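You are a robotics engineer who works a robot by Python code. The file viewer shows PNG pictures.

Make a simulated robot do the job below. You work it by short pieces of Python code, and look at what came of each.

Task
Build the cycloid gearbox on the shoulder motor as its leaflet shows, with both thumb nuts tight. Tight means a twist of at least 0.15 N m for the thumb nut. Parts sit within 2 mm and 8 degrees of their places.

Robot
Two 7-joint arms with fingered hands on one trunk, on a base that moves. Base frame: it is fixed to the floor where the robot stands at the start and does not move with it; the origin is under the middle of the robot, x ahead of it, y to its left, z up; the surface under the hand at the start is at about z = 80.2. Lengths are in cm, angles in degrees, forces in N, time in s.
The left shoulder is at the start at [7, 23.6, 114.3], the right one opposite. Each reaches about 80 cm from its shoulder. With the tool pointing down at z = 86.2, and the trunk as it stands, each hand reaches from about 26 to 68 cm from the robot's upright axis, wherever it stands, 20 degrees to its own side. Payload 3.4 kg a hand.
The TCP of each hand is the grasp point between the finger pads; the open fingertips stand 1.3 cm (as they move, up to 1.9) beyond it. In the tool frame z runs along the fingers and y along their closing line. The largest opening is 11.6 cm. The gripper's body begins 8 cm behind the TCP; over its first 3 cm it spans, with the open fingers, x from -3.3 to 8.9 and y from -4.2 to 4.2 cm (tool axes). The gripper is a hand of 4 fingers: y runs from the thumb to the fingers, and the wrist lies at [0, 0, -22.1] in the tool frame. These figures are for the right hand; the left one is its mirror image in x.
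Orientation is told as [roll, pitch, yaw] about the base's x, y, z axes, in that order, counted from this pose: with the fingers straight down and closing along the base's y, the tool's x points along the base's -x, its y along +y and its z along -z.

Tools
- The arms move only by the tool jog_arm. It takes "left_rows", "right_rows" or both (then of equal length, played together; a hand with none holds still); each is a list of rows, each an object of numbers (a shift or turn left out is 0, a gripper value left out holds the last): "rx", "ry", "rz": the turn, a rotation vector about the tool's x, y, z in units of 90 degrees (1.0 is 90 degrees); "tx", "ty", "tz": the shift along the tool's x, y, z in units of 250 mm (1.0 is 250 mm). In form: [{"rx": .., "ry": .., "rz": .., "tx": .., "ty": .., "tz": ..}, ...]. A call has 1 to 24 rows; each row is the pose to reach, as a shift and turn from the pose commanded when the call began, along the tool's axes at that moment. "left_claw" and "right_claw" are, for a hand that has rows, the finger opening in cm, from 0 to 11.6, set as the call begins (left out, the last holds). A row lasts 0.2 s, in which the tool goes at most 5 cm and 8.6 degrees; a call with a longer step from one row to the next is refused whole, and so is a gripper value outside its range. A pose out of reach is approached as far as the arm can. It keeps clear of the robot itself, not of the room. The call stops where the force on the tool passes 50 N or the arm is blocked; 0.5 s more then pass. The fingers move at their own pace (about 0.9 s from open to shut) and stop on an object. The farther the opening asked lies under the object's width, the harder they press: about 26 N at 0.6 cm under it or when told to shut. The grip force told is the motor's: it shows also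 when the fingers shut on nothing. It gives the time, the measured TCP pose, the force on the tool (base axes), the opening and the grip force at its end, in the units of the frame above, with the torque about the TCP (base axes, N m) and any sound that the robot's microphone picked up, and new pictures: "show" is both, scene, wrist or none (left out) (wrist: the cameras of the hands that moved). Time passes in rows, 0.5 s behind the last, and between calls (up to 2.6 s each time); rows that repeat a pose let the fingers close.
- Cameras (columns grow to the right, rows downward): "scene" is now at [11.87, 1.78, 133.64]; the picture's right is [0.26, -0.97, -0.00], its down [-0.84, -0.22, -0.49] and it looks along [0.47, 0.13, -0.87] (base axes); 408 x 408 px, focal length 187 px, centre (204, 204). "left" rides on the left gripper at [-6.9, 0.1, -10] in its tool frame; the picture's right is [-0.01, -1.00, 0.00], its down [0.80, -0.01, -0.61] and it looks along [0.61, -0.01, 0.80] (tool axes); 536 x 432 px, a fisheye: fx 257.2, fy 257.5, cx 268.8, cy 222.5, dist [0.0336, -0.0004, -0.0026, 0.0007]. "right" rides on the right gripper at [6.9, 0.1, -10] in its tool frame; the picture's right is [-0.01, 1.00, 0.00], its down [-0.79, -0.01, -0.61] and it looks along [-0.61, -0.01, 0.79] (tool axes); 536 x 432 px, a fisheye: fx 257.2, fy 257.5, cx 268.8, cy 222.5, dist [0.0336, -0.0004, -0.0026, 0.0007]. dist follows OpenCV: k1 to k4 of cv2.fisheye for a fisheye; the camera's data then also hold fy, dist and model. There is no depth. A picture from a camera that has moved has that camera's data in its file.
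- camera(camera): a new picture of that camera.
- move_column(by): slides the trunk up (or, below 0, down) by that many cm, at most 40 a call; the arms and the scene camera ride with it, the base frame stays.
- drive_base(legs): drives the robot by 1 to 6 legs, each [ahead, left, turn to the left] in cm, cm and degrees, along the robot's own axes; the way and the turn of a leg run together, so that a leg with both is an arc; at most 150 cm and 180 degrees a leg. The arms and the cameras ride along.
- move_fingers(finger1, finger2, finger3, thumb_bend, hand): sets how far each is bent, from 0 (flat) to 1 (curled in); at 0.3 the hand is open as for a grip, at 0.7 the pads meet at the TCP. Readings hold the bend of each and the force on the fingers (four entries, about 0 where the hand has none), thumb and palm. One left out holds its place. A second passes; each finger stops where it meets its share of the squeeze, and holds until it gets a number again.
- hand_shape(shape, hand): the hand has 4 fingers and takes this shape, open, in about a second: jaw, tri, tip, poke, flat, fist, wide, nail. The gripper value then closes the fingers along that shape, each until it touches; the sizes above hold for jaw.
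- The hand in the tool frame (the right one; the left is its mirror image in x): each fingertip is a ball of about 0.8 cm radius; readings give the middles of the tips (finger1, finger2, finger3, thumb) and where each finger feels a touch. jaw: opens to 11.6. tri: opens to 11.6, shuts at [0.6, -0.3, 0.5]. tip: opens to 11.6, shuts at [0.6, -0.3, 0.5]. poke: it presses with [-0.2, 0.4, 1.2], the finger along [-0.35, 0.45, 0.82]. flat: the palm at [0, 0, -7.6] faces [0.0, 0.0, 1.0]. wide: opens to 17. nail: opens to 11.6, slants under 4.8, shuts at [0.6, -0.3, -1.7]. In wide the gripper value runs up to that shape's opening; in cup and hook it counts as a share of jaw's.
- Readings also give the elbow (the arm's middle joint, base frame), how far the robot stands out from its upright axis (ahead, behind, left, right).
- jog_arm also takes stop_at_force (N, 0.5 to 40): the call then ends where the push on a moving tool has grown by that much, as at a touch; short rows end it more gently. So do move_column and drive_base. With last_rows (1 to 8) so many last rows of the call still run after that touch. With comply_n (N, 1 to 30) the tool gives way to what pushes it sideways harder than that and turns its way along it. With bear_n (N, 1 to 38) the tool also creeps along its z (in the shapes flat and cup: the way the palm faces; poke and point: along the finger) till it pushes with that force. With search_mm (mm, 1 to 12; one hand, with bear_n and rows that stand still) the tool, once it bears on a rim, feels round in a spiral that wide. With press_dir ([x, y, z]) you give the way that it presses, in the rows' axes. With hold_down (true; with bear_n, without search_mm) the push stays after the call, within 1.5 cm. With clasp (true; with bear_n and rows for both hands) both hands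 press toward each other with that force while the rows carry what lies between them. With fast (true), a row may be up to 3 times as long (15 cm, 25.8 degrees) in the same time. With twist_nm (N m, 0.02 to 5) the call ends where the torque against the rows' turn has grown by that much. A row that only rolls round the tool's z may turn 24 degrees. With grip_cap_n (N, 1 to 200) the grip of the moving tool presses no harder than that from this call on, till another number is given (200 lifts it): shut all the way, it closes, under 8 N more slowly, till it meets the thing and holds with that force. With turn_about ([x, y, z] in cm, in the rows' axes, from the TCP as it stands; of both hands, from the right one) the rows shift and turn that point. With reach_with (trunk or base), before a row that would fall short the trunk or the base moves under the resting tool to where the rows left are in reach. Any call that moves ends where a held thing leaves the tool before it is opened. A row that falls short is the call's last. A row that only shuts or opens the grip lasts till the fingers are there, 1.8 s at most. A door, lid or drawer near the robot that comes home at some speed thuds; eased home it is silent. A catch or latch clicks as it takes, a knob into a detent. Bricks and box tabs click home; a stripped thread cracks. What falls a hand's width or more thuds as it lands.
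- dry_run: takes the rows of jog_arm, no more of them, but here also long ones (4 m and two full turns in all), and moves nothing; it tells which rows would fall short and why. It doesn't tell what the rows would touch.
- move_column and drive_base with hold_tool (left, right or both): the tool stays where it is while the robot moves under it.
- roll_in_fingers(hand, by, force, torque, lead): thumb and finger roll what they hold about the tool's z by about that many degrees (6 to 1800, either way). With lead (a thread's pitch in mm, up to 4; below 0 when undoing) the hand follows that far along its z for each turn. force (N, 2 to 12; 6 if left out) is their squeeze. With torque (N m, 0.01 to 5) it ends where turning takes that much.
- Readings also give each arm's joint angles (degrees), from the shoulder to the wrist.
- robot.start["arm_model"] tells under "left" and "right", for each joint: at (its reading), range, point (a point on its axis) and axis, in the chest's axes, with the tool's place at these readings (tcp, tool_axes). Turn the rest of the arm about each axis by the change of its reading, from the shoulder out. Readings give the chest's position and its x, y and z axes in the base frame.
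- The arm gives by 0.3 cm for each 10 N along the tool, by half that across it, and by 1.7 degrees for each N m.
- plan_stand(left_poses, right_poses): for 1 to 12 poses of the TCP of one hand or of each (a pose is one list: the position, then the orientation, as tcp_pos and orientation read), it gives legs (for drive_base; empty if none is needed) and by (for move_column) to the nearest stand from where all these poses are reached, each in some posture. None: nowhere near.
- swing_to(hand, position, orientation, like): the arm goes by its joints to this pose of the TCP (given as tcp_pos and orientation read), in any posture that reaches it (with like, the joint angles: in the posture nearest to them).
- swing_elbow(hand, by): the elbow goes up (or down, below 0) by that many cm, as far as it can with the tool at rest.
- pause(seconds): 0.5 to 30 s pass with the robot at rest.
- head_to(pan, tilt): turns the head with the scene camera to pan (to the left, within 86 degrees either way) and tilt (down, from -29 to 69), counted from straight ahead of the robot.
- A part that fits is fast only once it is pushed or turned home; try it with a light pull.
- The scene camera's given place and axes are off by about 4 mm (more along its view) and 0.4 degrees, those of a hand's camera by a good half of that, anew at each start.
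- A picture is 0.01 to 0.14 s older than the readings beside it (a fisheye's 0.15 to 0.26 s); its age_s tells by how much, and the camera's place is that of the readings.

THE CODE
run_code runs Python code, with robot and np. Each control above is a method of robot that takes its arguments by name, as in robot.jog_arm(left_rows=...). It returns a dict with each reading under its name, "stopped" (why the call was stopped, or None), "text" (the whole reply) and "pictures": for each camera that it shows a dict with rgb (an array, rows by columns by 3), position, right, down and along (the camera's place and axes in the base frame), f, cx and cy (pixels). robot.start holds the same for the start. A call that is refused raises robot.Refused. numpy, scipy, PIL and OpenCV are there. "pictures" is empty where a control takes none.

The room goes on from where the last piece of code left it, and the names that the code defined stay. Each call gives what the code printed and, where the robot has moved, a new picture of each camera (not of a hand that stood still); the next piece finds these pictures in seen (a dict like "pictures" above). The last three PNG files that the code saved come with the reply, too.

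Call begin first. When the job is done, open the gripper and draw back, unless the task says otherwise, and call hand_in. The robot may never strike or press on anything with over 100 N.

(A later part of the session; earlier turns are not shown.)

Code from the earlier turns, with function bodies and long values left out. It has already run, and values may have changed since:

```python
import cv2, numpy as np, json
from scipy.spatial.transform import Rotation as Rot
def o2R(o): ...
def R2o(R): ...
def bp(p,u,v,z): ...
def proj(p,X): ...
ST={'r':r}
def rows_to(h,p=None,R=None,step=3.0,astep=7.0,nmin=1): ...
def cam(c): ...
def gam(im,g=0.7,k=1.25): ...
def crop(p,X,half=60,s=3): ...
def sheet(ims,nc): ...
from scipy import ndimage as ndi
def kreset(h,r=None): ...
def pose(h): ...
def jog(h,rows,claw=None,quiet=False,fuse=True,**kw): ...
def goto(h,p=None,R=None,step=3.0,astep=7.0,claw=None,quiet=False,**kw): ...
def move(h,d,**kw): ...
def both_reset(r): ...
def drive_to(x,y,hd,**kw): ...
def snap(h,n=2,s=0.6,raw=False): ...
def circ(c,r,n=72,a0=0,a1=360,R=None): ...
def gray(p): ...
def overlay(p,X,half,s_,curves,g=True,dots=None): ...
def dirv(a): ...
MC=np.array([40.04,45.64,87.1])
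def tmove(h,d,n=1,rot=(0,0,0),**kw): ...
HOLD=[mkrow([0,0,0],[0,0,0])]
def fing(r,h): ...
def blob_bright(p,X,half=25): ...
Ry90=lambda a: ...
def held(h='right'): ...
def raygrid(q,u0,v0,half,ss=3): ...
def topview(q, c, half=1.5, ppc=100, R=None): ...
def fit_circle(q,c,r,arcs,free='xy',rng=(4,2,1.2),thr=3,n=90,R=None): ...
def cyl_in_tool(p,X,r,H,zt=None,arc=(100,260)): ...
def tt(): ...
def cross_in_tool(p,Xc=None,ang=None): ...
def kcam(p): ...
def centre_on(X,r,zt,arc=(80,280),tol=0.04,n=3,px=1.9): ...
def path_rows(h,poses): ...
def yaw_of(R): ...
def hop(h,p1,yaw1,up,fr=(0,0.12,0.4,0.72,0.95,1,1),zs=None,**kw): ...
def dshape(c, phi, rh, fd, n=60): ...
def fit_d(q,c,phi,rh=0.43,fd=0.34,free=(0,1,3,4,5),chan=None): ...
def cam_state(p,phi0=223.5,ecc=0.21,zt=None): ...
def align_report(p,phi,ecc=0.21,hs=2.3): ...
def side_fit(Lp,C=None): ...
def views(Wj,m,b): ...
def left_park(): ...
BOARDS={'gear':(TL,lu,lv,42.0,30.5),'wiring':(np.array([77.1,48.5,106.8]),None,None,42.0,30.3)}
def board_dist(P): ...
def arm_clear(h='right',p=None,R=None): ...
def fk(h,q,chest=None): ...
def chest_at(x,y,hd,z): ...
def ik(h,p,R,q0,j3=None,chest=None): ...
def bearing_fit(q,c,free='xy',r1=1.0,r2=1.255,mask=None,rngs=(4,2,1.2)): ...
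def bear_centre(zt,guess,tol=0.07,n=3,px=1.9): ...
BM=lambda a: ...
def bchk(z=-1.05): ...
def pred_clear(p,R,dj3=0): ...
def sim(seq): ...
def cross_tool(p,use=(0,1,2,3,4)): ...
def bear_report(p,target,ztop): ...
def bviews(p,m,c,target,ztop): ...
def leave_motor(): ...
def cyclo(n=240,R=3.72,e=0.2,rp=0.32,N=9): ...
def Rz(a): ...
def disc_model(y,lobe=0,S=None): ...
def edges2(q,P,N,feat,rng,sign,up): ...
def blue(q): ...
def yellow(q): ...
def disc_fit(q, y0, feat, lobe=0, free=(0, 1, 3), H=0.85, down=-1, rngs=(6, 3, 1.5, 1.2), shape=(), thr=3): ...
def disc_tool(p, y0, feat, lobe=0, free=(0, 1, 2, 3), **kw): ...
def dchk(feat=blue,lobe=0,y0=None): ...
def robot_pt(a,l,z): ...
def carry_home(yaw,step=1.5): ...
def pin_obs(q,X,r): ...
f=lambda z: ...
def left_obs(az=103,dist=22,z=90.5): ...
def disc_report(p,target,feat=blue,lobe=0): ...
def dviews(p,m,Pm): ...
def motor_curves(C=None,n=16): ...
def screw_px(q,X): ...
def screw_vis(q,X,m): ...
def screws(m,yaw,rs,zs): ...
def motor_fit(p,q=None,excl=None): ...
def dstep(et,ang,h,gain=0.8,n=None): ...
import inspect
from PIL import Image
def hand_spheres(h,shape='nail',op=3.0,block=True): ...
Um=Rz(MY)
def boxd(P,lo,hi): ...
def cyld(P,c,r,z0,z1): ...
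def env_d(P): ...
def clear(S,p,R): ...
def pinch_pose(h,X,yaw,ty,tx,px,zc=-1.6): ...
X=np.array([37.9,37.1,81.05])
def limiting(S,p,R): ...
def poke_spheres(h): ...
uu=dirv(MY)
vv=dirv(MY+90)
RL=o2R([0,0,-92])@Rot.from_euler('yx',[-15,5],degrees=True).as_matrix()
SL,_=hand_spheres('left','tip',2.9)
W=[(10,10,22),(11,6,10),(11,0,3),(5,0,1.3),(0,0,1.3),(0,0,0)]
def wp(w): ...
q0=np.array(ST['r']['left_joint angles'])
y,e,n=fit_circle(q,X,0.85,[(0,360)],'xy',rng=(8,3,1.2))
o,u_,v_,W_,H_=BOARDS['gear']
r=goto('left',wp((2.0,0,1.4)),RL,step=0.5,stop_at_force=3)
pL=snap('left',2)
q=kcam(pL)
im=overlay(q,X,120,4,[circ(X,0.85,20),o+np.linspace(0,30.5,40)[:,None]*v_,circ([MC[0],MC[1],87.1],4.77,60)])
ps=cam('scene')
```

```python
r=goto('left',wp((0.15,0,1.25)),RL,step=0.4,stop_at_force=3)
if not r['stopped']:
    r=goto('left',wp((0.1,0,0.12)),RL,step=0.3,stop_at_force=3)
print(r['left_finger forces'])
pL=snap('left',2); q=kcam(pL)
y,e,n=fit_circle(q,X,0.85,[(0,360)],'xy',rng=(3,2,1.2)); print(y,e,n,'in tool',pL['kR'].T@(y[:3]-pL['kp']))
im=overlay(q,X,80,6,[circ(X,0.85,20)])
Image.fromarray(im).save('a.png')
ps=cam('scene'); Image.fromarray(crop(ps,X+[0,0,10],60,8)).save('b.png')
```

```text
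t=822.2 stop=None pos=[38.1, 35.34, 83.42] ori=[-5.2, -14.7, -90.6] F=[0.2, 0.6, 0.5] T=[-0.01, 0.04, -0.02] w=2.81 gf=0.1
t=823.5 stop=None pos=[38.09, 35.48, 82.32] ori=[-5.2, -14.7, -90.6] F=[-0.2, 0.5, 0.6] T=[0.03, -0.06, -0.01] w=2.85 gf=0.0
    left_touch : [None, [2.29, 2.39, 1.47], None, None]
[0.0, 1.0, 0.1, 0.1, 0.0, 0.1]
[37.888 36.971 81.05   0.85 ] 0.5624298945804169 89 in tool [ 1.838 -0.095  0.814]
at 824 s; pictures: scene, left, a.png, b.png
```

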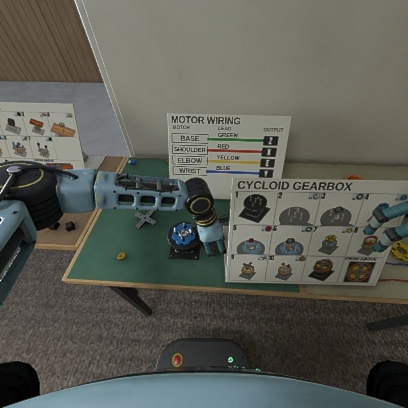

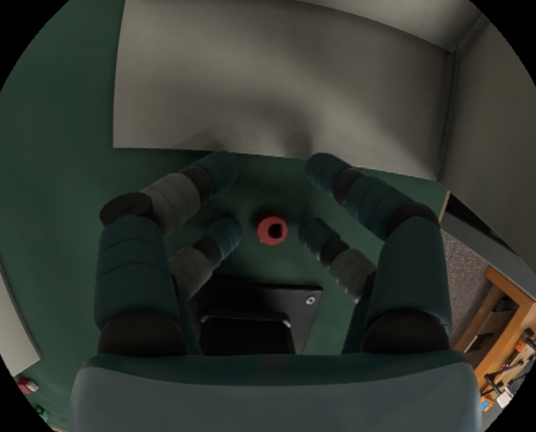

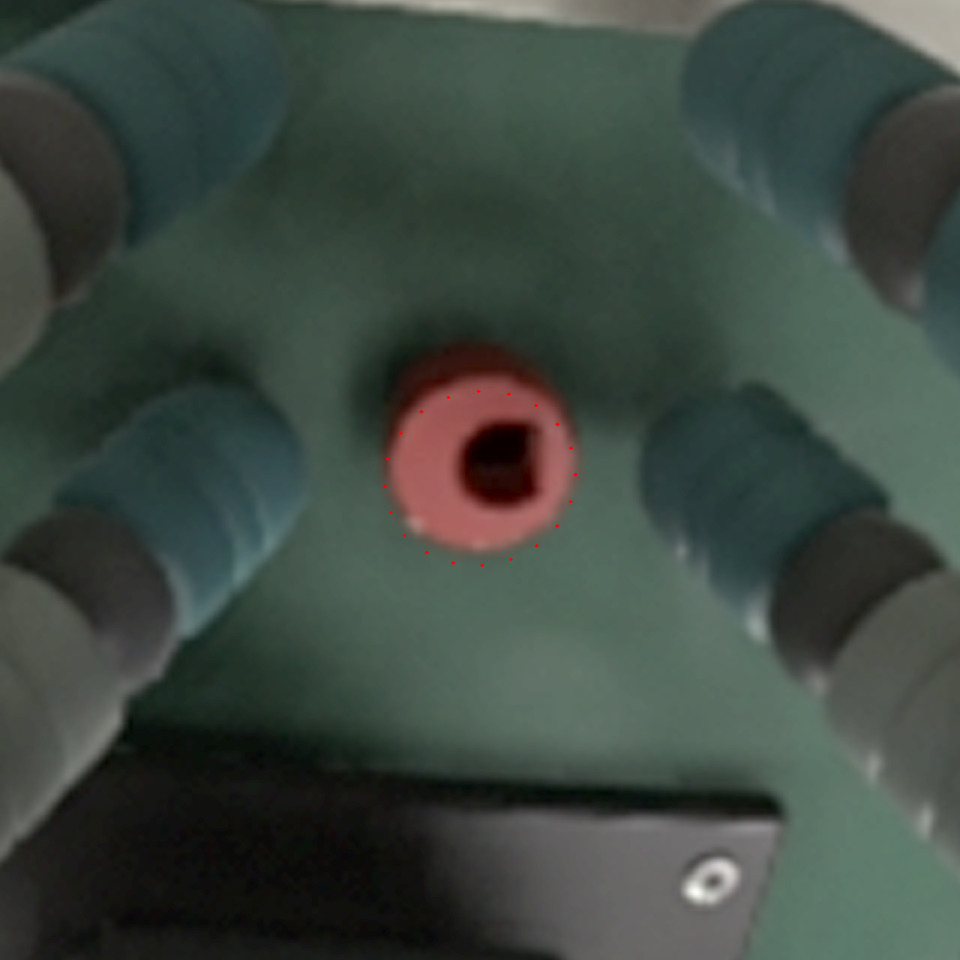

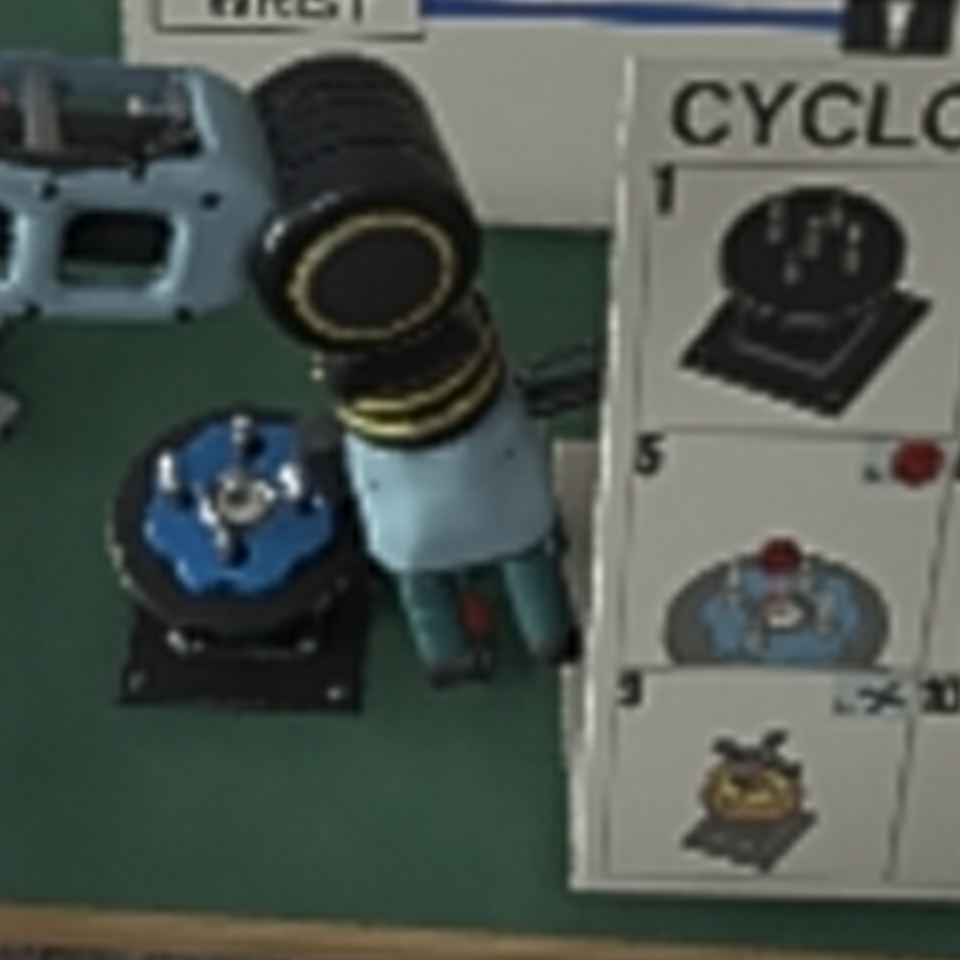

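```python
p0,_=pose('left')
jog('left',HOLD*2,quiet=True)
move('left',-0.15*vv-0.08*uu+[0,0,0.03],quiet=True)
r=jog('left',HOLD*5,claw=1.8,grip_cap_n=1.5)
print(r['left_finger forces'],r['left_fingertips'])
def redpos(p,z=81.07):
    q=kcam(p); a=q['rgb'].astype(float); m=(a[...,0]>1.5*a[...,1])&(a[...,0]>70); 
    lab,n=ndi.label(m); u0,v0=proj(q,RCX); best=None
    for i in range(1,n+1):
        vv_,uu_=np.nonzero(lab==i)
        if len(uu_)<60: continue
        d=np.hypot(uu_.mean()-u0,vv_.mean()-v0)
        if best is None or d<best[0]: best=(d,uu_.mean(),vv_.mean())
    c=bp(q,best[1],best[2],z); y,e,n=fit_circle(q,c,0.85,[(0,360)],'xy',rng=(3,1.5,1.0)); return y[:3],e,q
RCX=X.copy()
pL=snap('left',2); c,e,q=redpos(pL); print(c,e,pL['kR'].T@(c-pL['kp'])); ims=[overlay(q,c,50,5,[circ(c,0.85,20)])]
r=goto('left',pose('left')[0]+3*uu,RL,step=0.3,stop_at_force=3); RCX=c+3*uu
pL=snap('left',2); c,e,q=redpos(pL); print(c,e,pL['kR'].T@(c-pL['kp'])); ims+=[overlay(q,c,50,5,[circ(c,0.85,20)])]
Image.fromarray(sheet(ims,2)).save('a.png')
```

```text
t=826.7 stop=None pos=[37.86, 35.43, 82.23] ori=[-5.3, -14.7, -90.5] F=[-0.4, 0.1, 0.6] T=[0.0, 0.0, 0.01] w=2.02 gf=1.7
    left_mean force : [0.13, 0.19, 0.68]
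[0.0, 0.0, 0.0, 0.1, 0.0, 0.0] [[-1.86, 1.59, 0.41], [1.93, 1.65, 0.36], [1.87, -1.45, 0.41], [-1.84, -1.68, 0.39]]
[37.853 37.015 81.07 ] 0.2858384452840659 [ 1.963 -0.002  0.783]
t=829.8 stop=None pos=[40.69, 34.94, 82.24] ori=[-5.0, -15.3, -90.5] F=[-0.8, -0.3, -0.4] T=[-0.01, -0.03, -0.01] w=2.01 gf=1.8
[40.706 36.943 81.07 ] 0.358464108805212 [ 2.351 -0.089  0.663]
at 830 s; pictures: scene, left, a.png
```

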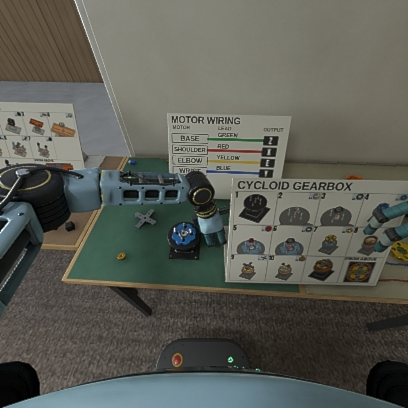

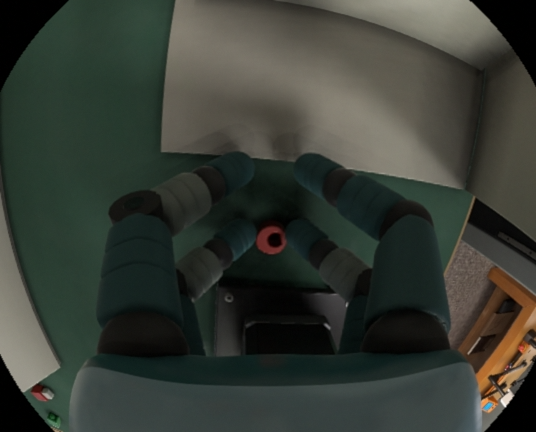

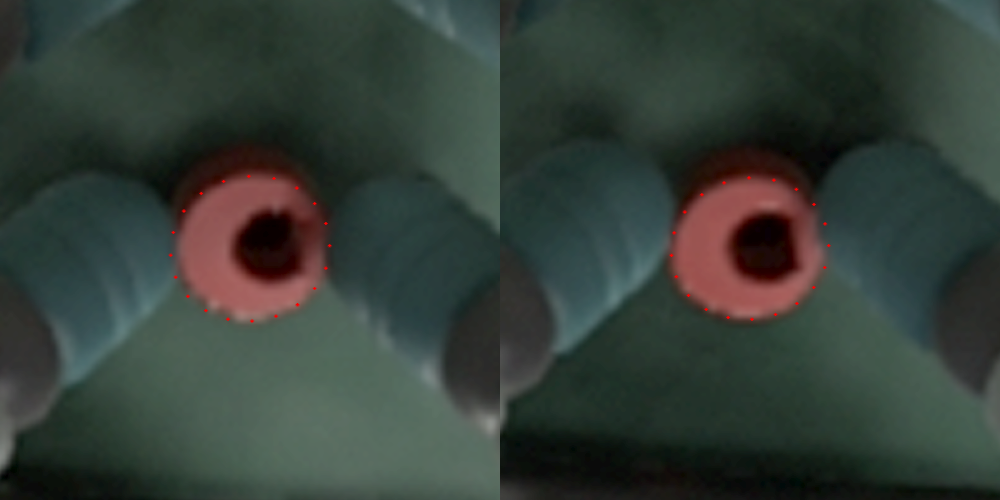

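```python
ims=[]; zp=82.25
for i in range(5):
    t=pL['kR'].T@(c-pL['kp']); lat=(t[0]-(1.9+0.27*(t[2]-0.5)))*0.966
    want=0.1   # keep it a little to the left so that it drifts that way
    p=pose('left')[0]+np.array([0,lat-want,0]); p[2]=zp
    goto('left',p,RL,step=0.3,quiet=True)
    d=min(2.6,52.2-c[0])
    if d<0.3: break
    r=goto('left',p+[d,0.12*d,0],RL,step=0.33,quiet=True); RCX=c+[d,0.12*d,0]
    pL=snap('left',1); c,e,q=redpos(pL); t=pL['kR'].T@(c-pL['kp']); print(c,round(e,2),t,r['left_wrist_force']); ims+=[overlay(q,c,40,4,[circ(c,0.85,20)])]
    if abs(t[1])>0.5 or abs(t[0]-1.95)>0.8: break
Image.fromarray(sheet(ims,3)).save('a.png')
```

```text
[43.479 37.522 81.07 ] 0.48 [2.338 0.098 0.575] [0.9, -0.3, 1.2]
[45.906 38.617 81.07 ] 0.5 [ 2.801 -0.089  0.5  ] [0.7, -0.3, 0.2]
at 837 s; pictures: scene, left, a.png
```

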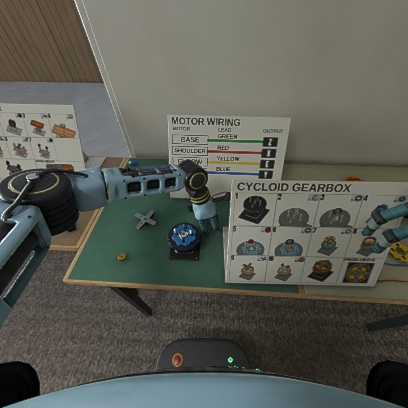

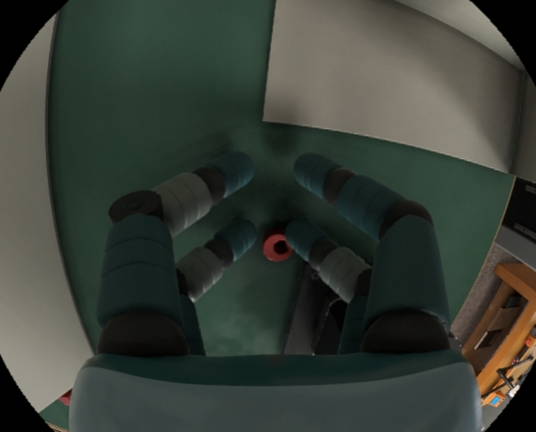

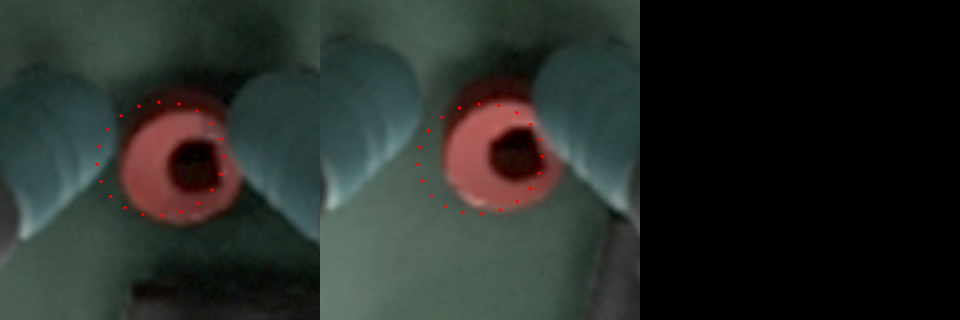

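```python
def redpos(p,z=81.07,c0=None):
    q=kcam(p); a=q['rgb'].astype(float); m=(a[...,0]>1.45*a[...,1])&(a[...,0]>0.62*np.percentile(a[...,0][(a[...,0]>1.6*a[...,1])],97))
    lab,n=ndi.label(ndi.binary_fill_holes(ndi.binary_closing(m,iterations=2))); u0,v0=proj(q,RCX if c0 is None else c0); best=None
    for i in range(1,n+1):
        v_,u_=np.nonzero(lab==i)
        if len(u_)<60: continue
        d=np.hypot(u_.mean()-u0,v_.mean()-v0)
        if best is None or d<best[0]: best=(d,u_,v_)
    P=np.array([bp(q,a_,b_,z) for a_,b_ in zip(best[1],best[2])]); (cx,cy),rr=cv2.minEnclosingCircle((P[:,:2]*100).astype(np.float32))
    return np.array([cx/100,cy/100,z]),rr/100,q
c,e,q=redpos(pL); print(c,e)
RL2=o2R([0,0,-92])@Rot.from_euler('yx',[-6,2],degrees=True).as_matrix()
def pin(c,R): return np.array([c[0],c[1],81.24])-R@np.array([1.9,0,0.45])
print(pose('left')[0]+RL@[1.9,0,0.45], clear(SL,pin(c,RL2),RL2),clear(SL,pose('left')[0],RL))
jog('left',HOLD*3,claw=2.9,quiet=True)
p0=pose('left')[0]; b0=p0+RL@np.array([1.9,0,0.45])
goto('left',pin(b0+[-0.3,0,0],RL2)+[0,0,0.15],RL2,astep=2,quiet=True)
goto('left',pin(c+[0,0.1,0],RL2)+[0,0,0.05],RL2,step=0.3,quiet=True)
r=jog('left',HOLD*4,claw=1.8)
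pL=snap('left',1); c,e,q=redpos(pL,c0=c); t=pL['kR'].T@(c-pL['kp']); print(c,round(e,2),t,r['left_finger forces']); ims=[overlay(q,c,40,4,[circ(c,0.85,20)])]
for i in range(4):
    d=min(2.0,52.2-c[0])
    if d<0.3: break
    goto('left',pin(c+[0,0.05,0],RL2)+[0,0,0.0],RL2,step=0.3,quiet=True)
    r=goto('left',pin(c+[d,0.05,0],RL2),RL2,step=0.33,quiet=True); RCX=c+[d,0,0]
    pL=snap('left',1); c,e,q=redpos(pL); t=pL['kR'].T@(c-pL['kp']); print(c,round(e,2),t,r['left_wrist_force'],r['left_finger forces']); ims+=[overlay(q,c,40,4,[circ(c,0.85,20)])]
    if abs(t[1])>0.5 or abs(t[0]-1.95)>0.6: break
Image.fromarray(sheet(ims,3)).save('a.png')
```

```text
[45.729 38.238 81.07 ] 0.48559715270996096
[45.987 37.756 81.344] {'motor': 1.04, 'gear': 2.93, 'wiring': 9.04} {'motor': 0.9, 'gear': 6.22, 'wiring': 8.75}
t=842.1 stop=None pos=[45.73, 36.38, 81.85] ori=[-2.1, -5.6, -91.7] F=[0.5, 0.1, -0.7] T=[0.0, -0.01, -0.02] w=1.72 gf=0.1
    left_mean force : [0.03, -0.32, 0.41]
[ 9.45  62.043 81.07 ] 24.06 [ 24.423 -37.051  -0.376] [0.0, 0.0, 0.1, 0.0, 0.0, 0.0]
t=849.8 stop=stopped in row 7 (left hand): the force on the tool passed its limit at 51 N (the readings are from after the stop); the commanded pose is now the measured one pos=[39.74, 39.85, 82.84] ori=[0.4, -4.0, -93.6] F=[20.7, -23.9, 2.8] T=[1.04, 0.7, -0.83] w=2.55 gf=0.1
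    left_touch : [None, [2.36, 3.37, -4.43], [2.36, -3.7, -4.54], None]
    stops so far : 1, the hardest at 51 N
    stopped in row 7 (left hand) : the force on the tool passed its limit at 51 N (the readings are from after the stop); the commanded pose is now the measured one
Traceback (most recent call last):
  File "code111", line 24, in <module>
    goto('left',pin(c+[0,0.05,0],RL2)+[0,0,0.0],RL2,step=0.3,quiet=True)
    ~~~~^^^^^^^^^^^^^^^^^^^^^^^^^^^^^^^^^^^^^^^^^^^^^^^^^^^^^^^^^^^^^^^^
  File "code20", line 38, in goto
    if 'stop_at_force' not in kw and 'twist_nm' not in kw: raise RuntimeError('move fell short or stopped')
                                                           ^^^^^^^^^^^^^^^^^^^^^^^^^^^^^^^^^^^^^^^^^^^^^^^^
RuntimeError: move fell short or stopped
at 850 s; hardest force stop 51 N; pictures: scene, left
```

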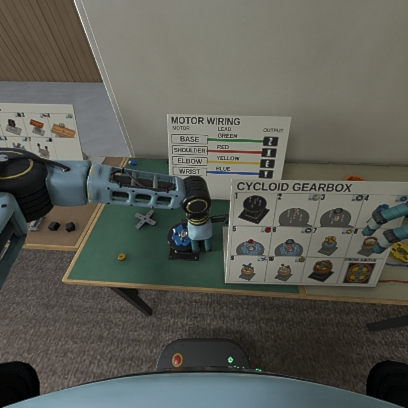

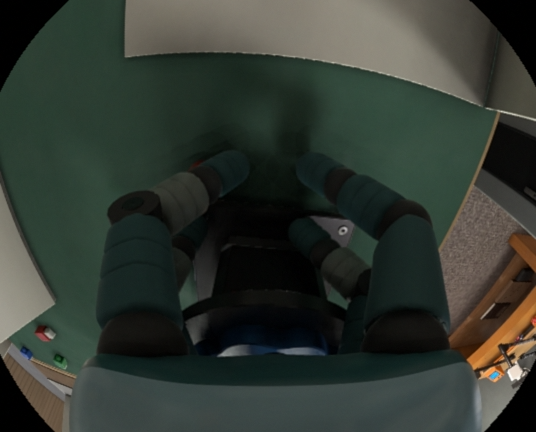

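```python
print(ST['r']['left_finger forces'],ST['r']['left_fingertips'])
kreset('left',ST['r']) if False else None
p0,R0=pose('left'); print(p0,R2o(R0))
r=move('left',[0.7,-1.3,0.15],step=0.5)
print(r['left_finger forces'])
r=move('left',[0.6,-1.6,0.1],step=0.5)
print(r['left_finger forces'],r['left_fingertips'])
ps=cam('scene'); Image.fromarray(crop(ps,np.r_[MC[:2],86],50,10)).save('b.png')
```

```text
[0.0, 31.3, 8.2, 0.1, 0.1, 0.0] [[-1.87, 2.2, 0.51], [1.89, 0.67, -0.05], [1.92, -2.2, 0.47], [-1.75, -2.25, 0.38]]
[39.74 39.85 82.84] [0. 0. 0.]
t=851.2 stop=None pos=[40.01, 38.87, 82.73] ori=[0.0, -5.2, -92.8] F=[0.1, 0.3, -0.3] T=[0.01, -0.03, -0.03] w=2.69 gf=0.1
    stops so far : 1, the hardest at 51 N
[0.0, 0.1, 0.0, 0.0, 0.1, 0.0]
t=852.6 stop=None pos=[41.07, 39.14, 82.97] ori=[0.7, -4.6, -91.7] F=[-13.9, -9.3, 1.2] T=[0.44, -0.55, 0.79] w=2.92 gf=0.0
    left_touch : [None, None, [2.28, -4.11, -4.54], None]
    stops so far : 1, the hardest at 51 N
[0.0, 0.0, 15.8, 0.0, 0.0, 0.1] [[-1.96, 2.3, 0.53], [1.83, 2.17, 0.44], [1.89, -2.82, 0.5], [-1.75, -2.25, 0.38]]
at 853 s; pictures: scene, left, b.png
```

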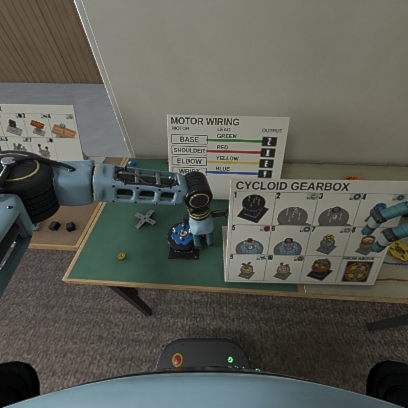

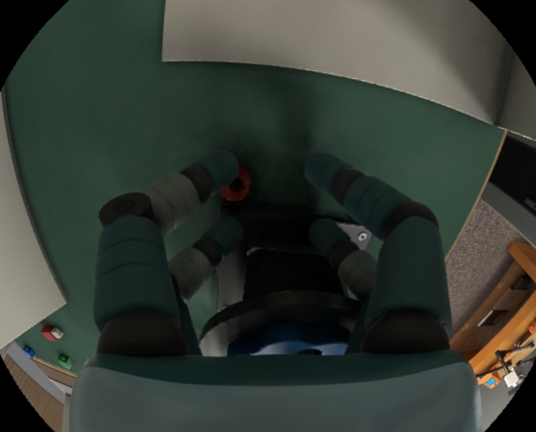

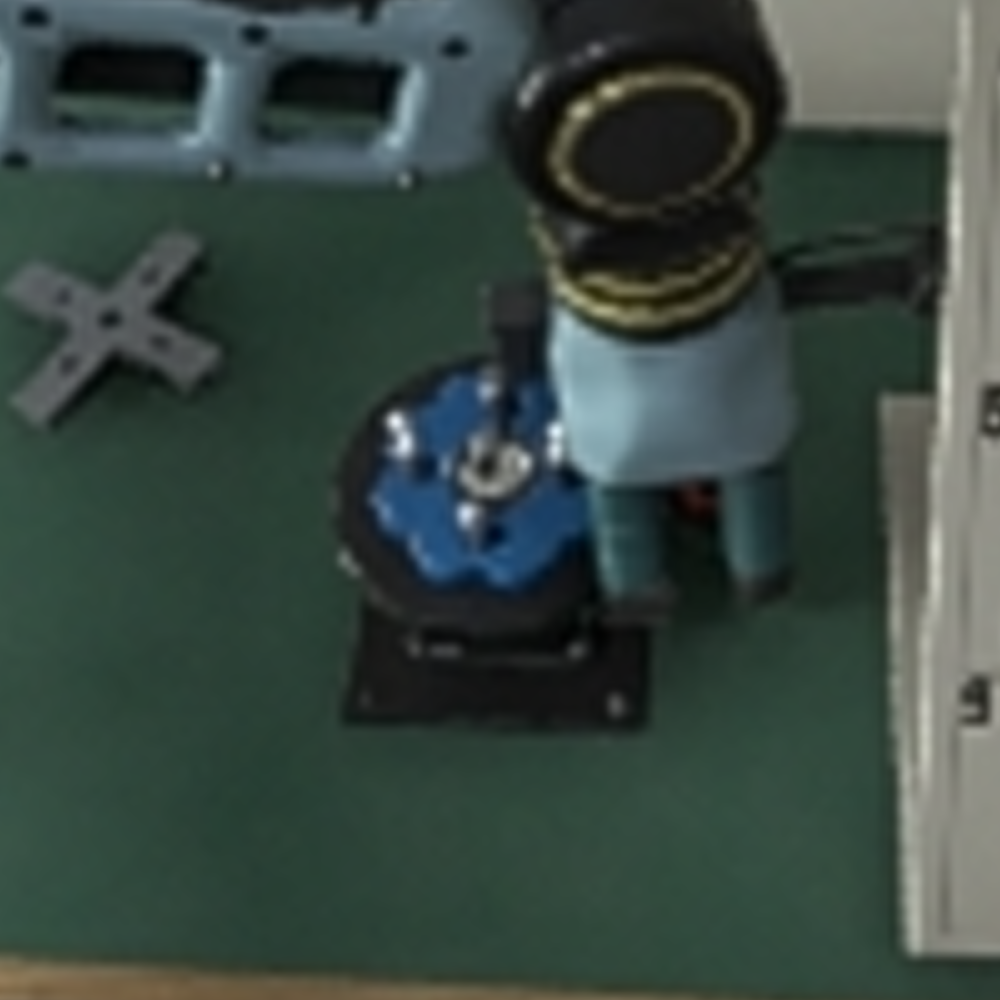

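```python
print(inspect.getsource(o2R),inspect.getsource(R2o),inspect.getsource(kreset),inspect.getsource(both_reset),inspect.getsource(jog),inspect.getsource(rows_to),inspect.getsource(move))
R0=np.diag([-1.,1,-1])
r=robot.jog_arm(left_rows=[{'tx':-0.4/25,'ty':-0.3/25},{'tx':-0.9/25,'ty':-0.5/25},{'tx':-1.5/25,'ty':-0.5/25},{'tx':-2.0/25,'ty':-0.5/25}],stop_at_force=20)
print(r['left_tcp_pos'],r['left_orientation'],r['left_wrist_force'],r['left_finger forces'],r['stopped'])
both_reset(r); print(pose('left'),R2o(pose('left')[1]))
import types
G=set()
for n_,f_ in list(globals().items()):
    if isinstance(f_,types.FunctionType) and f_.__globals__ is globals():
        def names(co):
            import dis
            s=set(i.argval for i in dis.get_instructions(co) if i.opname=='LOAD_GLOBAL')
            for c_ in co.co_consts:
                if isinstance(c_,types.CodeType): s|=names(c_)
            return s
        G|=set((x_) for x_ in names(f_.__code__) if x_ in globals() and not callable(globals()[x_]) and not isinstance(globals()[x_],types.ModuleType))
print(sorted(G))
```

```text
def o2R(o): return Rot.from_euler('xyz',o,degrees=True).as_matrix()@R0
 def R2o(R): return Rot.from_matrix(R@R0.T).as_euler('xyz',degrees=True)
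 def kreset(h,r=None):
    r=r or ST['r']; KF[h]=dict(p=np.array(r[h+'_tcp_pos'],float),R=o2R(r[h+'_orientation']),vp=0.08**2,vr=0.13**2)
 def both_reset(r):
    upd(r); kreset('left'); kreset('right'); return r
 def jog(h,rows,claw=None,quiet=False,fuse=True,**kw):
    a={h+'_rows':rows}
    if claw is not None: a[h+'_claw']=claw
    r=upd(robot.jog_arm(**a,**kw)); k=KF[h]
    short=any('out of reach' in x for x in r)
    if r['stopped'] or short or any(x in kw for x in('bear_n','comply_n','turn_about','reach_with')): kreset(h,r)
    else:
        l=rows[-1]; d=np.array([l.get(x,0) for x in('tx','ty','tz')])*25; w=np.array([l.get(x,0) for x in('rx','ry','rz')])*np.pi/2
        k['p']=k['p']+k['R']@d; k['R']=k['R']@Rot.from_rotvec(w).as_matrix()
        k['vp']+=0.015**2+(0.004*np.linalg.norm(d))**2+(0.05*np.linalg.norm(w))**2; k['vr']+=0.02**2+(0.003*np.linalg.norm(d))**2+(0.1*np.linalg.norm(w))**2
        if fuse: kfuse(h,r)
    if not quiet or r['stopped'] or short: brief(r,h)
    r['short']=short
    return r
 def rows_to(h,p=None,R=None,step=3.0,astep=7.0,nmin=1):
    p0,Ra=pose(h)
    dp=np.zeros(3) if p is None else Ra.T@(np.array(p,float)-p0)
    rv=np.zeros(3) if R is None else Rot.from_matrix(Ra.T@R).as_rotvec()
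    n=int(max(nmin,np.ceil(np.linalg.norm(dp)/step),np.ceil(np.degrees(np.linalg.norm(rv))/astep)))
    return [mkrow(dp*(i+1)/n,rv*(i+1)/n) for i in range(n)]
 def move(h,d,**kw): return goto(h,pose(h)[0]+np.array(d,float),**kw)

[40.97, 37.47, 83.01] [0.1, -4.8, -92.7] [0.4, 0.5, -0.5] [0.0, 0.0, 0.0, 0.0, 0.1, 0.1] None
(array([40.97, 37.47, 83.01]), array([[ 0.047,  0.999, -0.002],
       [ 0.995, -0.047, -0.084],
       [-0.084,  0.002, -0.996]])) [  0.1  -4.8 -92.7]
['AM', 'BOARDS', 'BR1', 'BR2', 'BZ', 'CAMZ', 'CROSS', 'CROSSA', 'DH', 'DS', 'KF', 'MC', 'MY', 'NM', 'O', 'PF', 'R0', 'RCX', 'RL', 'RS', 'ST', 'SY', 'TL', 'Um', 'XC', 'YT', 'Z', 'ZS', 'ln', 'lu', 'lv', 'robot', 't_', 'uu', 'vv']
at 854 s; pictures: scene, left
```

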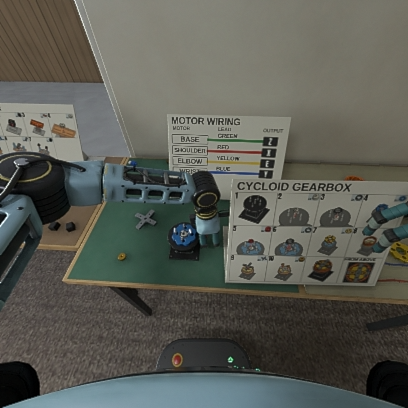

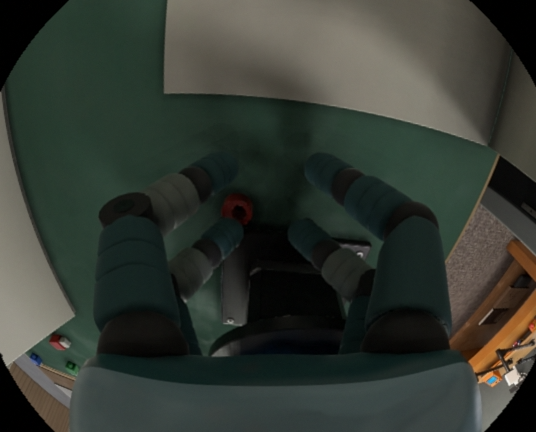

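```python
def o2R(o): return Rot.from_euler('xyz',o,degrees=True).as_matrix()@np.diag([-1.,1,-1])
def R2o(R): return Rot.from_matrix(R@np.diag([-1.,1,-1])).as_euler('xyz',degrees=True)
def near(h,p,R=None,maxd=3.0,step=0.3,f=4,**kw):
    # short guarded move for work close to things
    d=np.linalg.norm(np.array(p)-pose(h)[0])
    if not d<=maxd: raise RuntimeError('target %.1f cm away'%d)
    r=goto(h,p,R,step=step,astep=3,quiet=True,**({'stop_at_force':f} if f else {}),**kw)
    if r['stopped'] or r['short']: raise RuntimeError('stopped: %s'%r['stopped'])
    return r
pL=snap('left',3); q=kcam(pL)
c=bp(q,237.5,209,81.07); print(c)
y,e,n=fit_circle(q,c,0.85,[(0,360)],'xy',rng=(3,1.5,1.0)); print(y,e,n); c=y[:3]
sq=np.array([[a_,b_,80.82] for a_ in np.linspace(-4.75,4.75,20) for b_ in(-4.75,4.75)]+[[b_,a_,80.82] for a_ in np.linspace(-4.75,4.75,20) for b_ in(-4.75,4.75)])@Um.T+[MC[0],MC[1],0]
im=overlay(q,c+[-2,2,0],110,4,[circ(c,0.85,20),sq,circ([MC[0],MC[1],87.1],4.77,60)]); Image.fromarray(gam(im)).save('a.png')
ps=cam('scene'); Image.fromarray(overlay(ps,np.r_[MC[:2],86],45,10,[sq,circ([MC[0],MC[1],87.1],4.77,60)])).save('b.png')
print((c-np.r_[MC[:2],0])@Um)
```

```text
[42.801 38.383 81.07 ]
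[42.804 38.301 81.07   0.85 ] 0.39467379342931463 72
[ 3.949 -6.776 81.07 ]
at 855 s; pictures: scene, a.png, b.png
```

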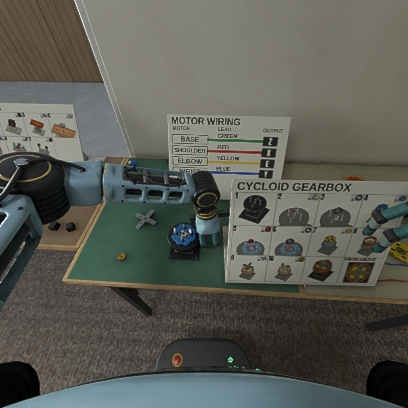

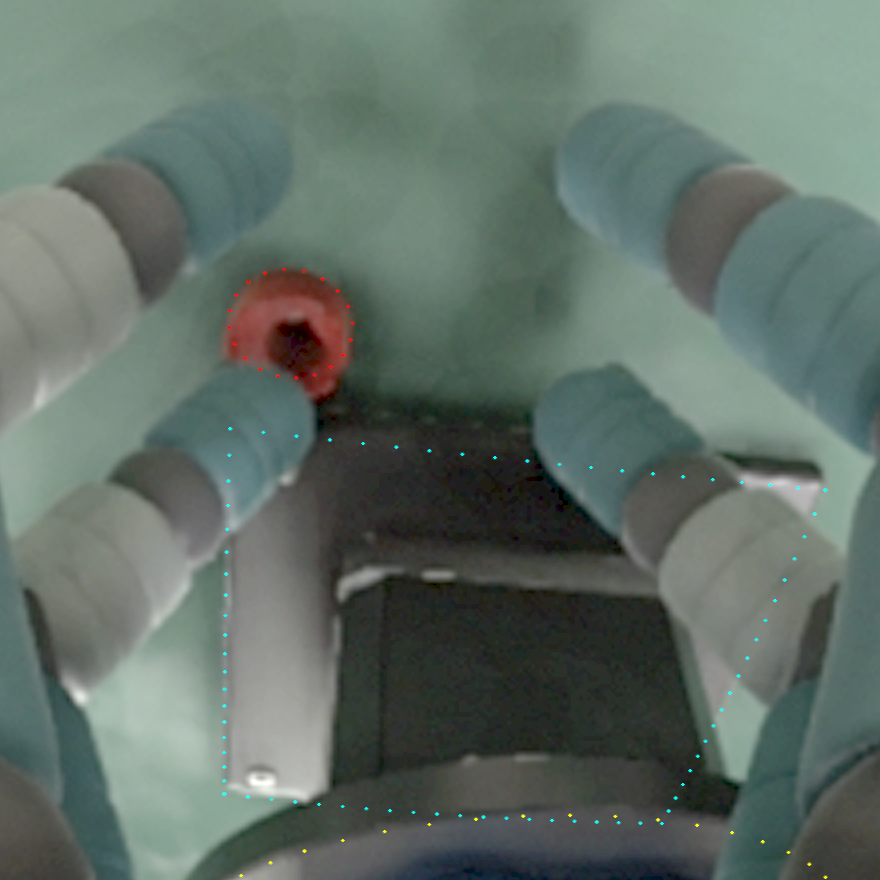

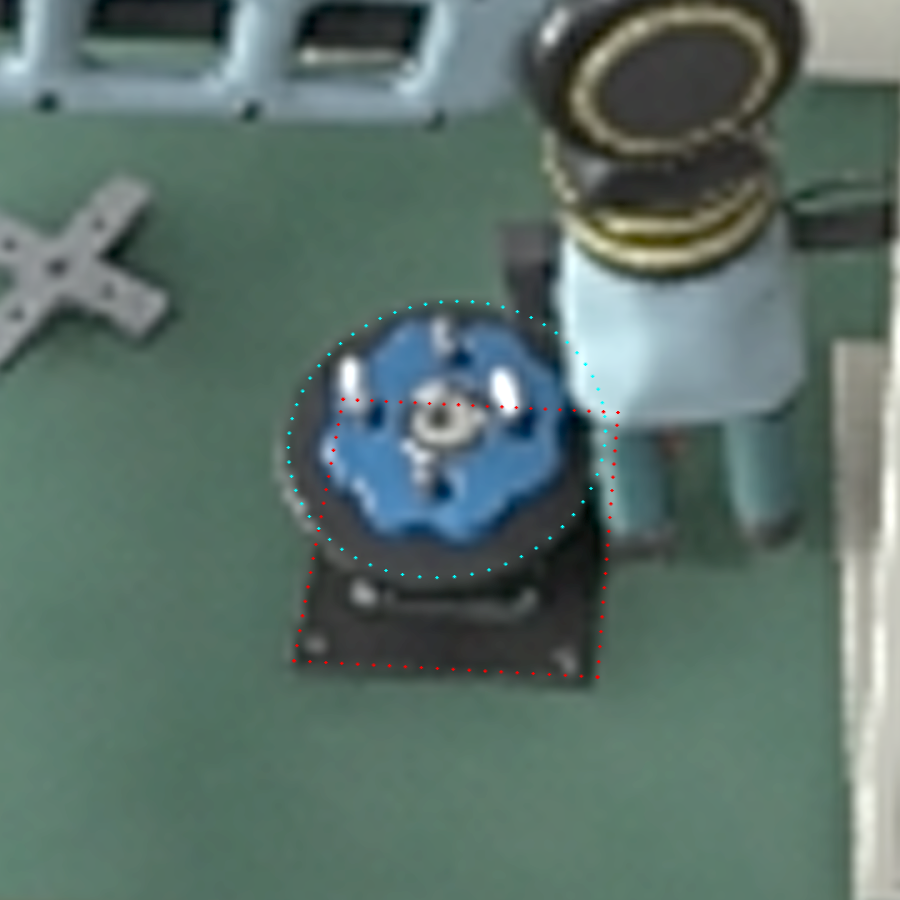

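```python
c=np.array([42.8,38.7,81.07])
def RLf(yaw,ty,tx): return o2R([0,0,yaw])@Rot.from_euler('yx',[ty,tx],degrees=True).as_matrix()
for yw in(-92,-85,-78,-70,-60):
    for ty in(-3,-6,-10):
        R=RLf(yw,ty,2); print(yw,ty,limiting(SL,pin(c,R),R),clear(SL,pin(c,R)+[0,0,1.3],R))
print(limiting(SL,*pose('left')))
```

```text
-92 -3 {'motor': (0.7, [1.9, -3.7, -5.6]), 'gear': (0.78, [0.0, 0.0, -22.1])} {'motor': 0.93, 'gear': 0.58, 'wiring': 12.15}
-92 -6 {'motor': (0.39, [1.9, -3.7, -5.6]), 'gear': (1.86, [0.0, 0.0, -22.1])} {'motor': 0.67, 'gear': 1.7, 'wiring': 12.26}
-92 -10 {'motor': (-0.03, [1.9, -3.7, -5.6]), 'gear': (3.35, [0.0, 0.0, -22.1])} {'motor': 0.34, 'gear': 3.23, 'wiring': 12.4}
-85 -3 {'motor': (0.91, [1.9, 2.2, 0.5]), 'gear': (0.91, [0.0, 0.0, -22.1])} {'motor': 1.4, 'gear': 0.7, 'wiring': 11.88}
-85 -6 {'motor': (0.81, [1.9, -3.7, -5.6]), 'gear': (1.93, [0.0, 0.0, -22.1])} {'motor': 1.14, 'gear': 1.77, 'wiring': 12.01}
-85 -10 {'motor': (0.4, [1.9, -3.7, -5.6]), 'gear': (3.36, [0.0, 0.0, -22.1])} {'motor': 0.81, 'gear': 3.25, 'wiring': 12.18}
-78 -3 {'motor': (0.69, [1.9, 2.2, 0.5]), 'gear': (1.03, [0.0, 0.0, -22.1])} {'motor': 1.34, 'gear': 0.82, 'wiring': 11.68}
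-78 -6 {'motor': (0.69, [1.9, 2.2, 0.5]), 'gear': (1.98, [0.0, 0.0, -22.1])} {'motor': 1.34, 'gear': 1.83, 'wiring': 11.83}
-78 -10 {'motor': (0.58, [4.2, -1.2, -9.0]), 'gear': (3.34, [0.0, 0.0, -22.1])} {'motor': 0.94, 'gear': 3.24, 'wiring': 12.04}
-70 -3 {'motor': (0.43, [1.9, 2.2, 0.5]), 'gear': (1.18, [0.0, 0.0, -22.1])} {'motor': 1.17, 'gear': 0.97, 'wiring': 11.54}
-70 -6 {'motor': (0.43, [1.9, 2.2, 0.5]), 'gear': (2.03, [0.0, 0.0, -22.1])} {'motor': 1.17, 'gear': 1.89, 'wiring': 11.73}
-70 -10 {'motor': (0.44, [1.9, 2.2, 0.5]), 'gear': (3.28, [0.0, 0.0, -22.1])} {'motor': 1.05, 'gear': 3.21, 'wiring': 11.97}
-60 -3 {'motor': (0.12, [1.9, 2.2, 0.5]), 'gear': (1.36, [0.0, 0.0, -22.1])} {'motor': 0.99, 'gear': 1.16, 'wiring': 11.53}
-60 -6 {'motor': (0.12, [1.9, 2.2, 0.5]), 'gear': (2.07, [0.0, 0.0, -22.1])} {'motor': 1.0, 'gear': 1.94, 'wiring': 11.74}
-60 -10 {'motor': (0.13, [1.9, 2.2, 0.5]), 'gear': (3.16, [0.0, 0.0, -22.1])} {'motor': 0.91, 'gear': 3.11, 'wiring': 12.02}
{'motor': (0.73, [1.9, -4.3, -4.7]), 'gear': (1.42, [0.0, 0.0, -22.1])}
at 855 s; pictures: none, as the robot has not moved
```

```python
RL3=RLf(-85,-6,2)
near('left',pose('left')[0]+[0.6,-0.5,0.2],RL3)
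jog('left',HOLD*3,claw=2.8,quiet=True)
near('left',pin(c,RL3)+[0,0,1.3],RL3)
def redfit(p,c0,z=81.07,win=1.6):
    # top face of the red cam: bright red pixels in a small rectified window round the expected place
    q=kcam(p); c0=np.array([c0[0],c0[1],z]); T=topview(q,c0,win,50).astype(float)
    red=T[...,0]-0.5*(T[...,1]+T[...,2]); hi=np.percentile(red,97)
    f=np.clip(red/hi,0,1)*np.clip(T[...,0]/np.percentile(T[...,0][red>0.7*hi],80),0,1)-0.25
    a=np.arange(-50,51)/50; K=((np.hypot(*np.meshgrid(a,a))<0.85)&(np.hypot(*np.meshgrid(a,a))>0.62)).astype(float)
    K-=((np.hypot(*np.meshgrid(a,a))>=0.85)&(np.hypot(*np.meshgrid(a,a))<1.0))*0.7
    s=ndi.correlate(f,K,mode='constant',cval=-0.25); i,j=np.unravel_index(s.argmax(),s.shape)
    return c0+[-( (i+0.5)/50-win),-((j+0.5)/50-win),0],hi,q
pL=snap('left',2); c,e,q=redfit(pL,c); print(c,e,pL['kR'].T@(c-pL['kp']))
Image.fromarray(overlay(q,c,70,6,[circ(c,0.85,20)])).save('a.png')
```

```text
[42.95 38.59 81.07] 43.5 [1.919 0.193 1.924]
at 859 s; pictures: scene, left, a.png
```

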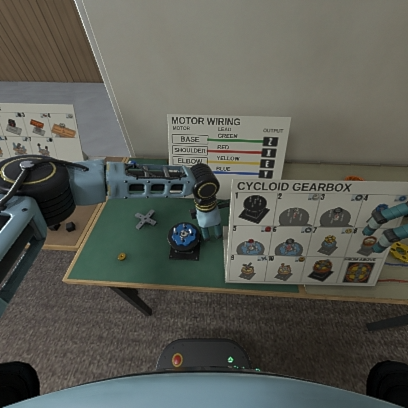

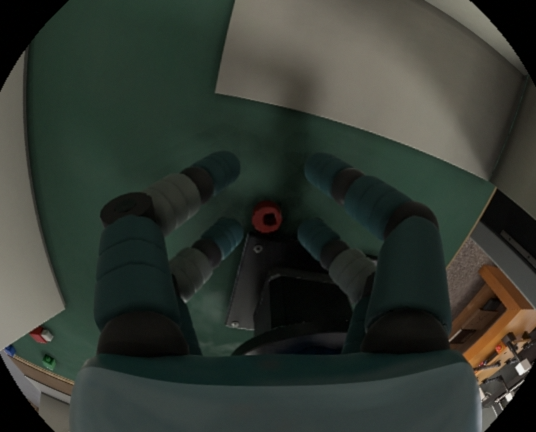

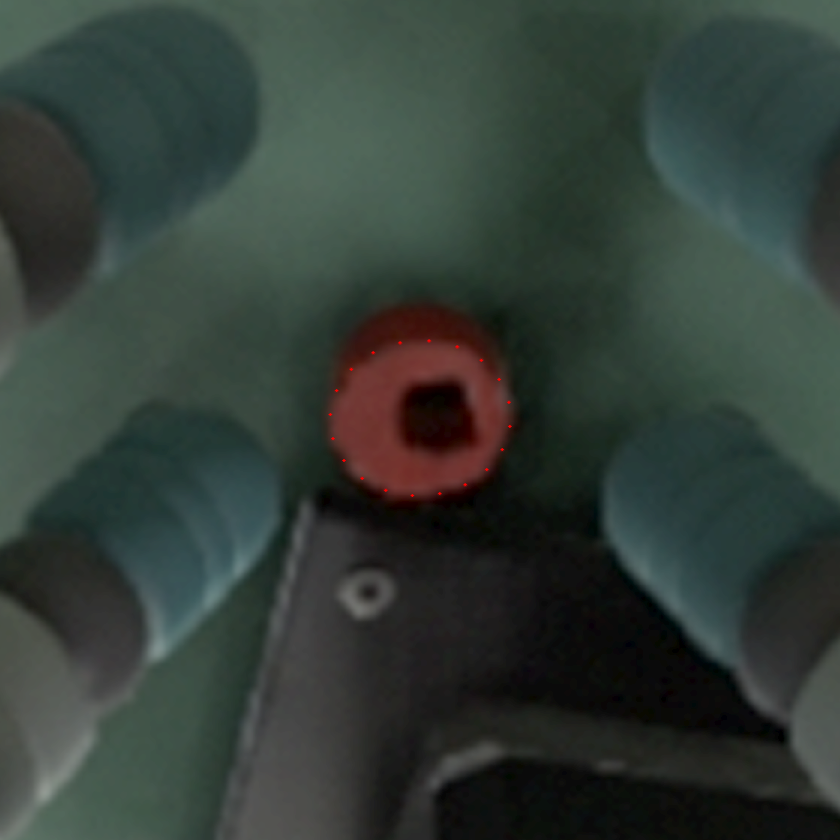

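```python
near('left',pin(c,RL3)+[0,0,0.0],RL3)
r=jog('left',HOLD*4,claw=1.75); print(r['left_finger forces'])
pL=snap('left',2); c,e,q=redfit(pL,c); print(c,e,pL['kR'].T@(c-pL['kp'])); ims=[overlay(q,c,50,4,[circ(c,0.85,20)])]
dd=dirv(2)
r=near('left',pin(c+2.2*dd,RL3),RL3); print(r['left_finger forces'])
pL=snap('left',2); c,e,q=redfit(pL,c+2.2*dd); print(c,e,pL['kR'].T@(c-pL['kp'])); ims+=[overlay(q,c,50,4,[circ(c,0.85,20)])]
Image.fromarray(sheet(ims,2)).save('a.png')
```

```text
t=861.5 stop=None pos=[43.2, 36.85, 81.89] ori=[-1.9, -6.2, -85.0] F=[-0.6, 0.4, 1.1] T=[0.01, -0.03, -0.02] w=1.74 gf=0.1
    left_mean force : [0.18, -0.01, 0.75]
    left_touch : [None, [2.38, 1.77, 1.29], None, None]
    stops so far : 1, the hardest at 51 N
[0.0, 1.0, 0.0, 0.0, 0.0, 0.0]
[43.02 38.58 81.07] 39.0 [1.872 0.04  0.628]
[0.0, 0.1, 0.0, 0.1, 0.1, 0.1]
[44.929 39.127 81.07 ] 51.5 [ 2.412 -0.212  0.576]
at 865 s; pictures: scene, left, a.png
```

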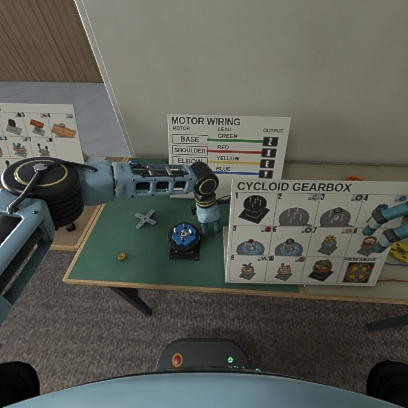

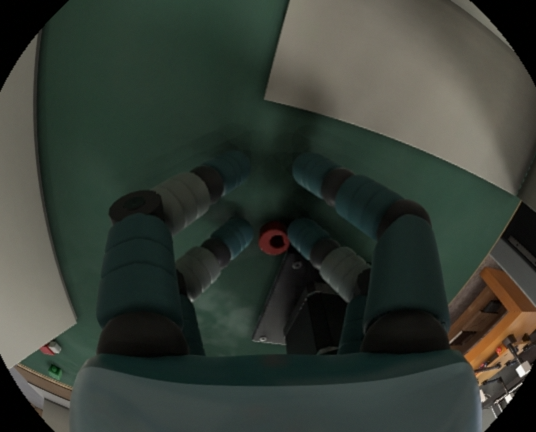

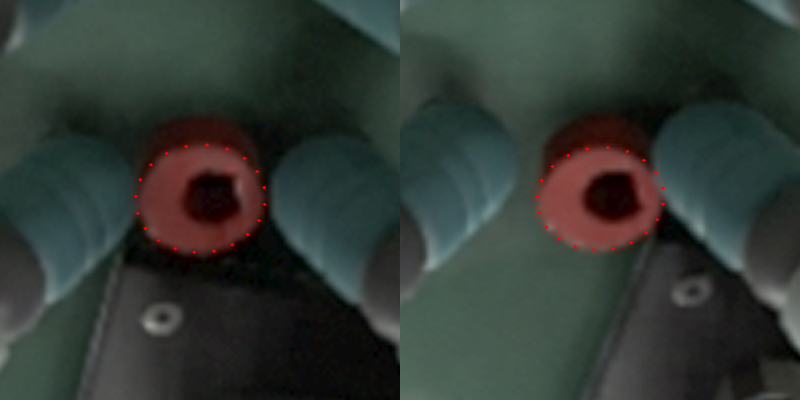

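```python
ims=[]; bias=0.2; xt=RL3[:,0]*[1,1,0]; dd=dirv(5)
for i in range(4):
    d=min(2.0,52.0-c[0])
    if d<0.3: break
    near('left',pin(c,RL3)+bias*xt-0.05*dd+[0,0,0.04],RL3)
    r=near('left',pin(c+d*dd,RL3)+bias*xt+[0,0,0.04],RL3); ce=c+d*dd
    pL=snap('left',2); c,e,q=redfit(pL,ce); t=pL['kR'].T@(c-pL['kp']); print(c,e,t,r['left_finger forces']); ims+=[overlay(q,c,50,4,[circ(c,0.85,20)])]
    if np.linalg.norm(c-ce)>0.9 or e<25: print('check'); break
    bias=float(np.clip(bias+0.25*((c-ce)@xt),-0.1,0.35))
Image.fromarray(sheet(ims,2)).save('a.png')
```

```text
[46.811 39.231 81.07 ] 66.5 [ 1.678 -0.08   0.688] [0.0, 0.0, 0.1, 0.0, 0.0, 0.1]
[48.693 39.355 81.07 ] 77.0 [ 1.682 -0.072  0.672] [0.0, 0.3, 0.0, 0.1, 0.1, 0.0]
[50.596 39.38  81.07 ] 66.5 [ 1.608 -0.093  0.699] [0.1, 0.1, 0.0, 0.1, 0.1, 0.1]
[51.925 39.552 81.07 ] 68.0 [ 1.849 -0.066  0.655] [0.0, 0.0, 0.1, 0.0, 0.0, 0.0]
at 878 s; pictures: scene, left, a.png
```

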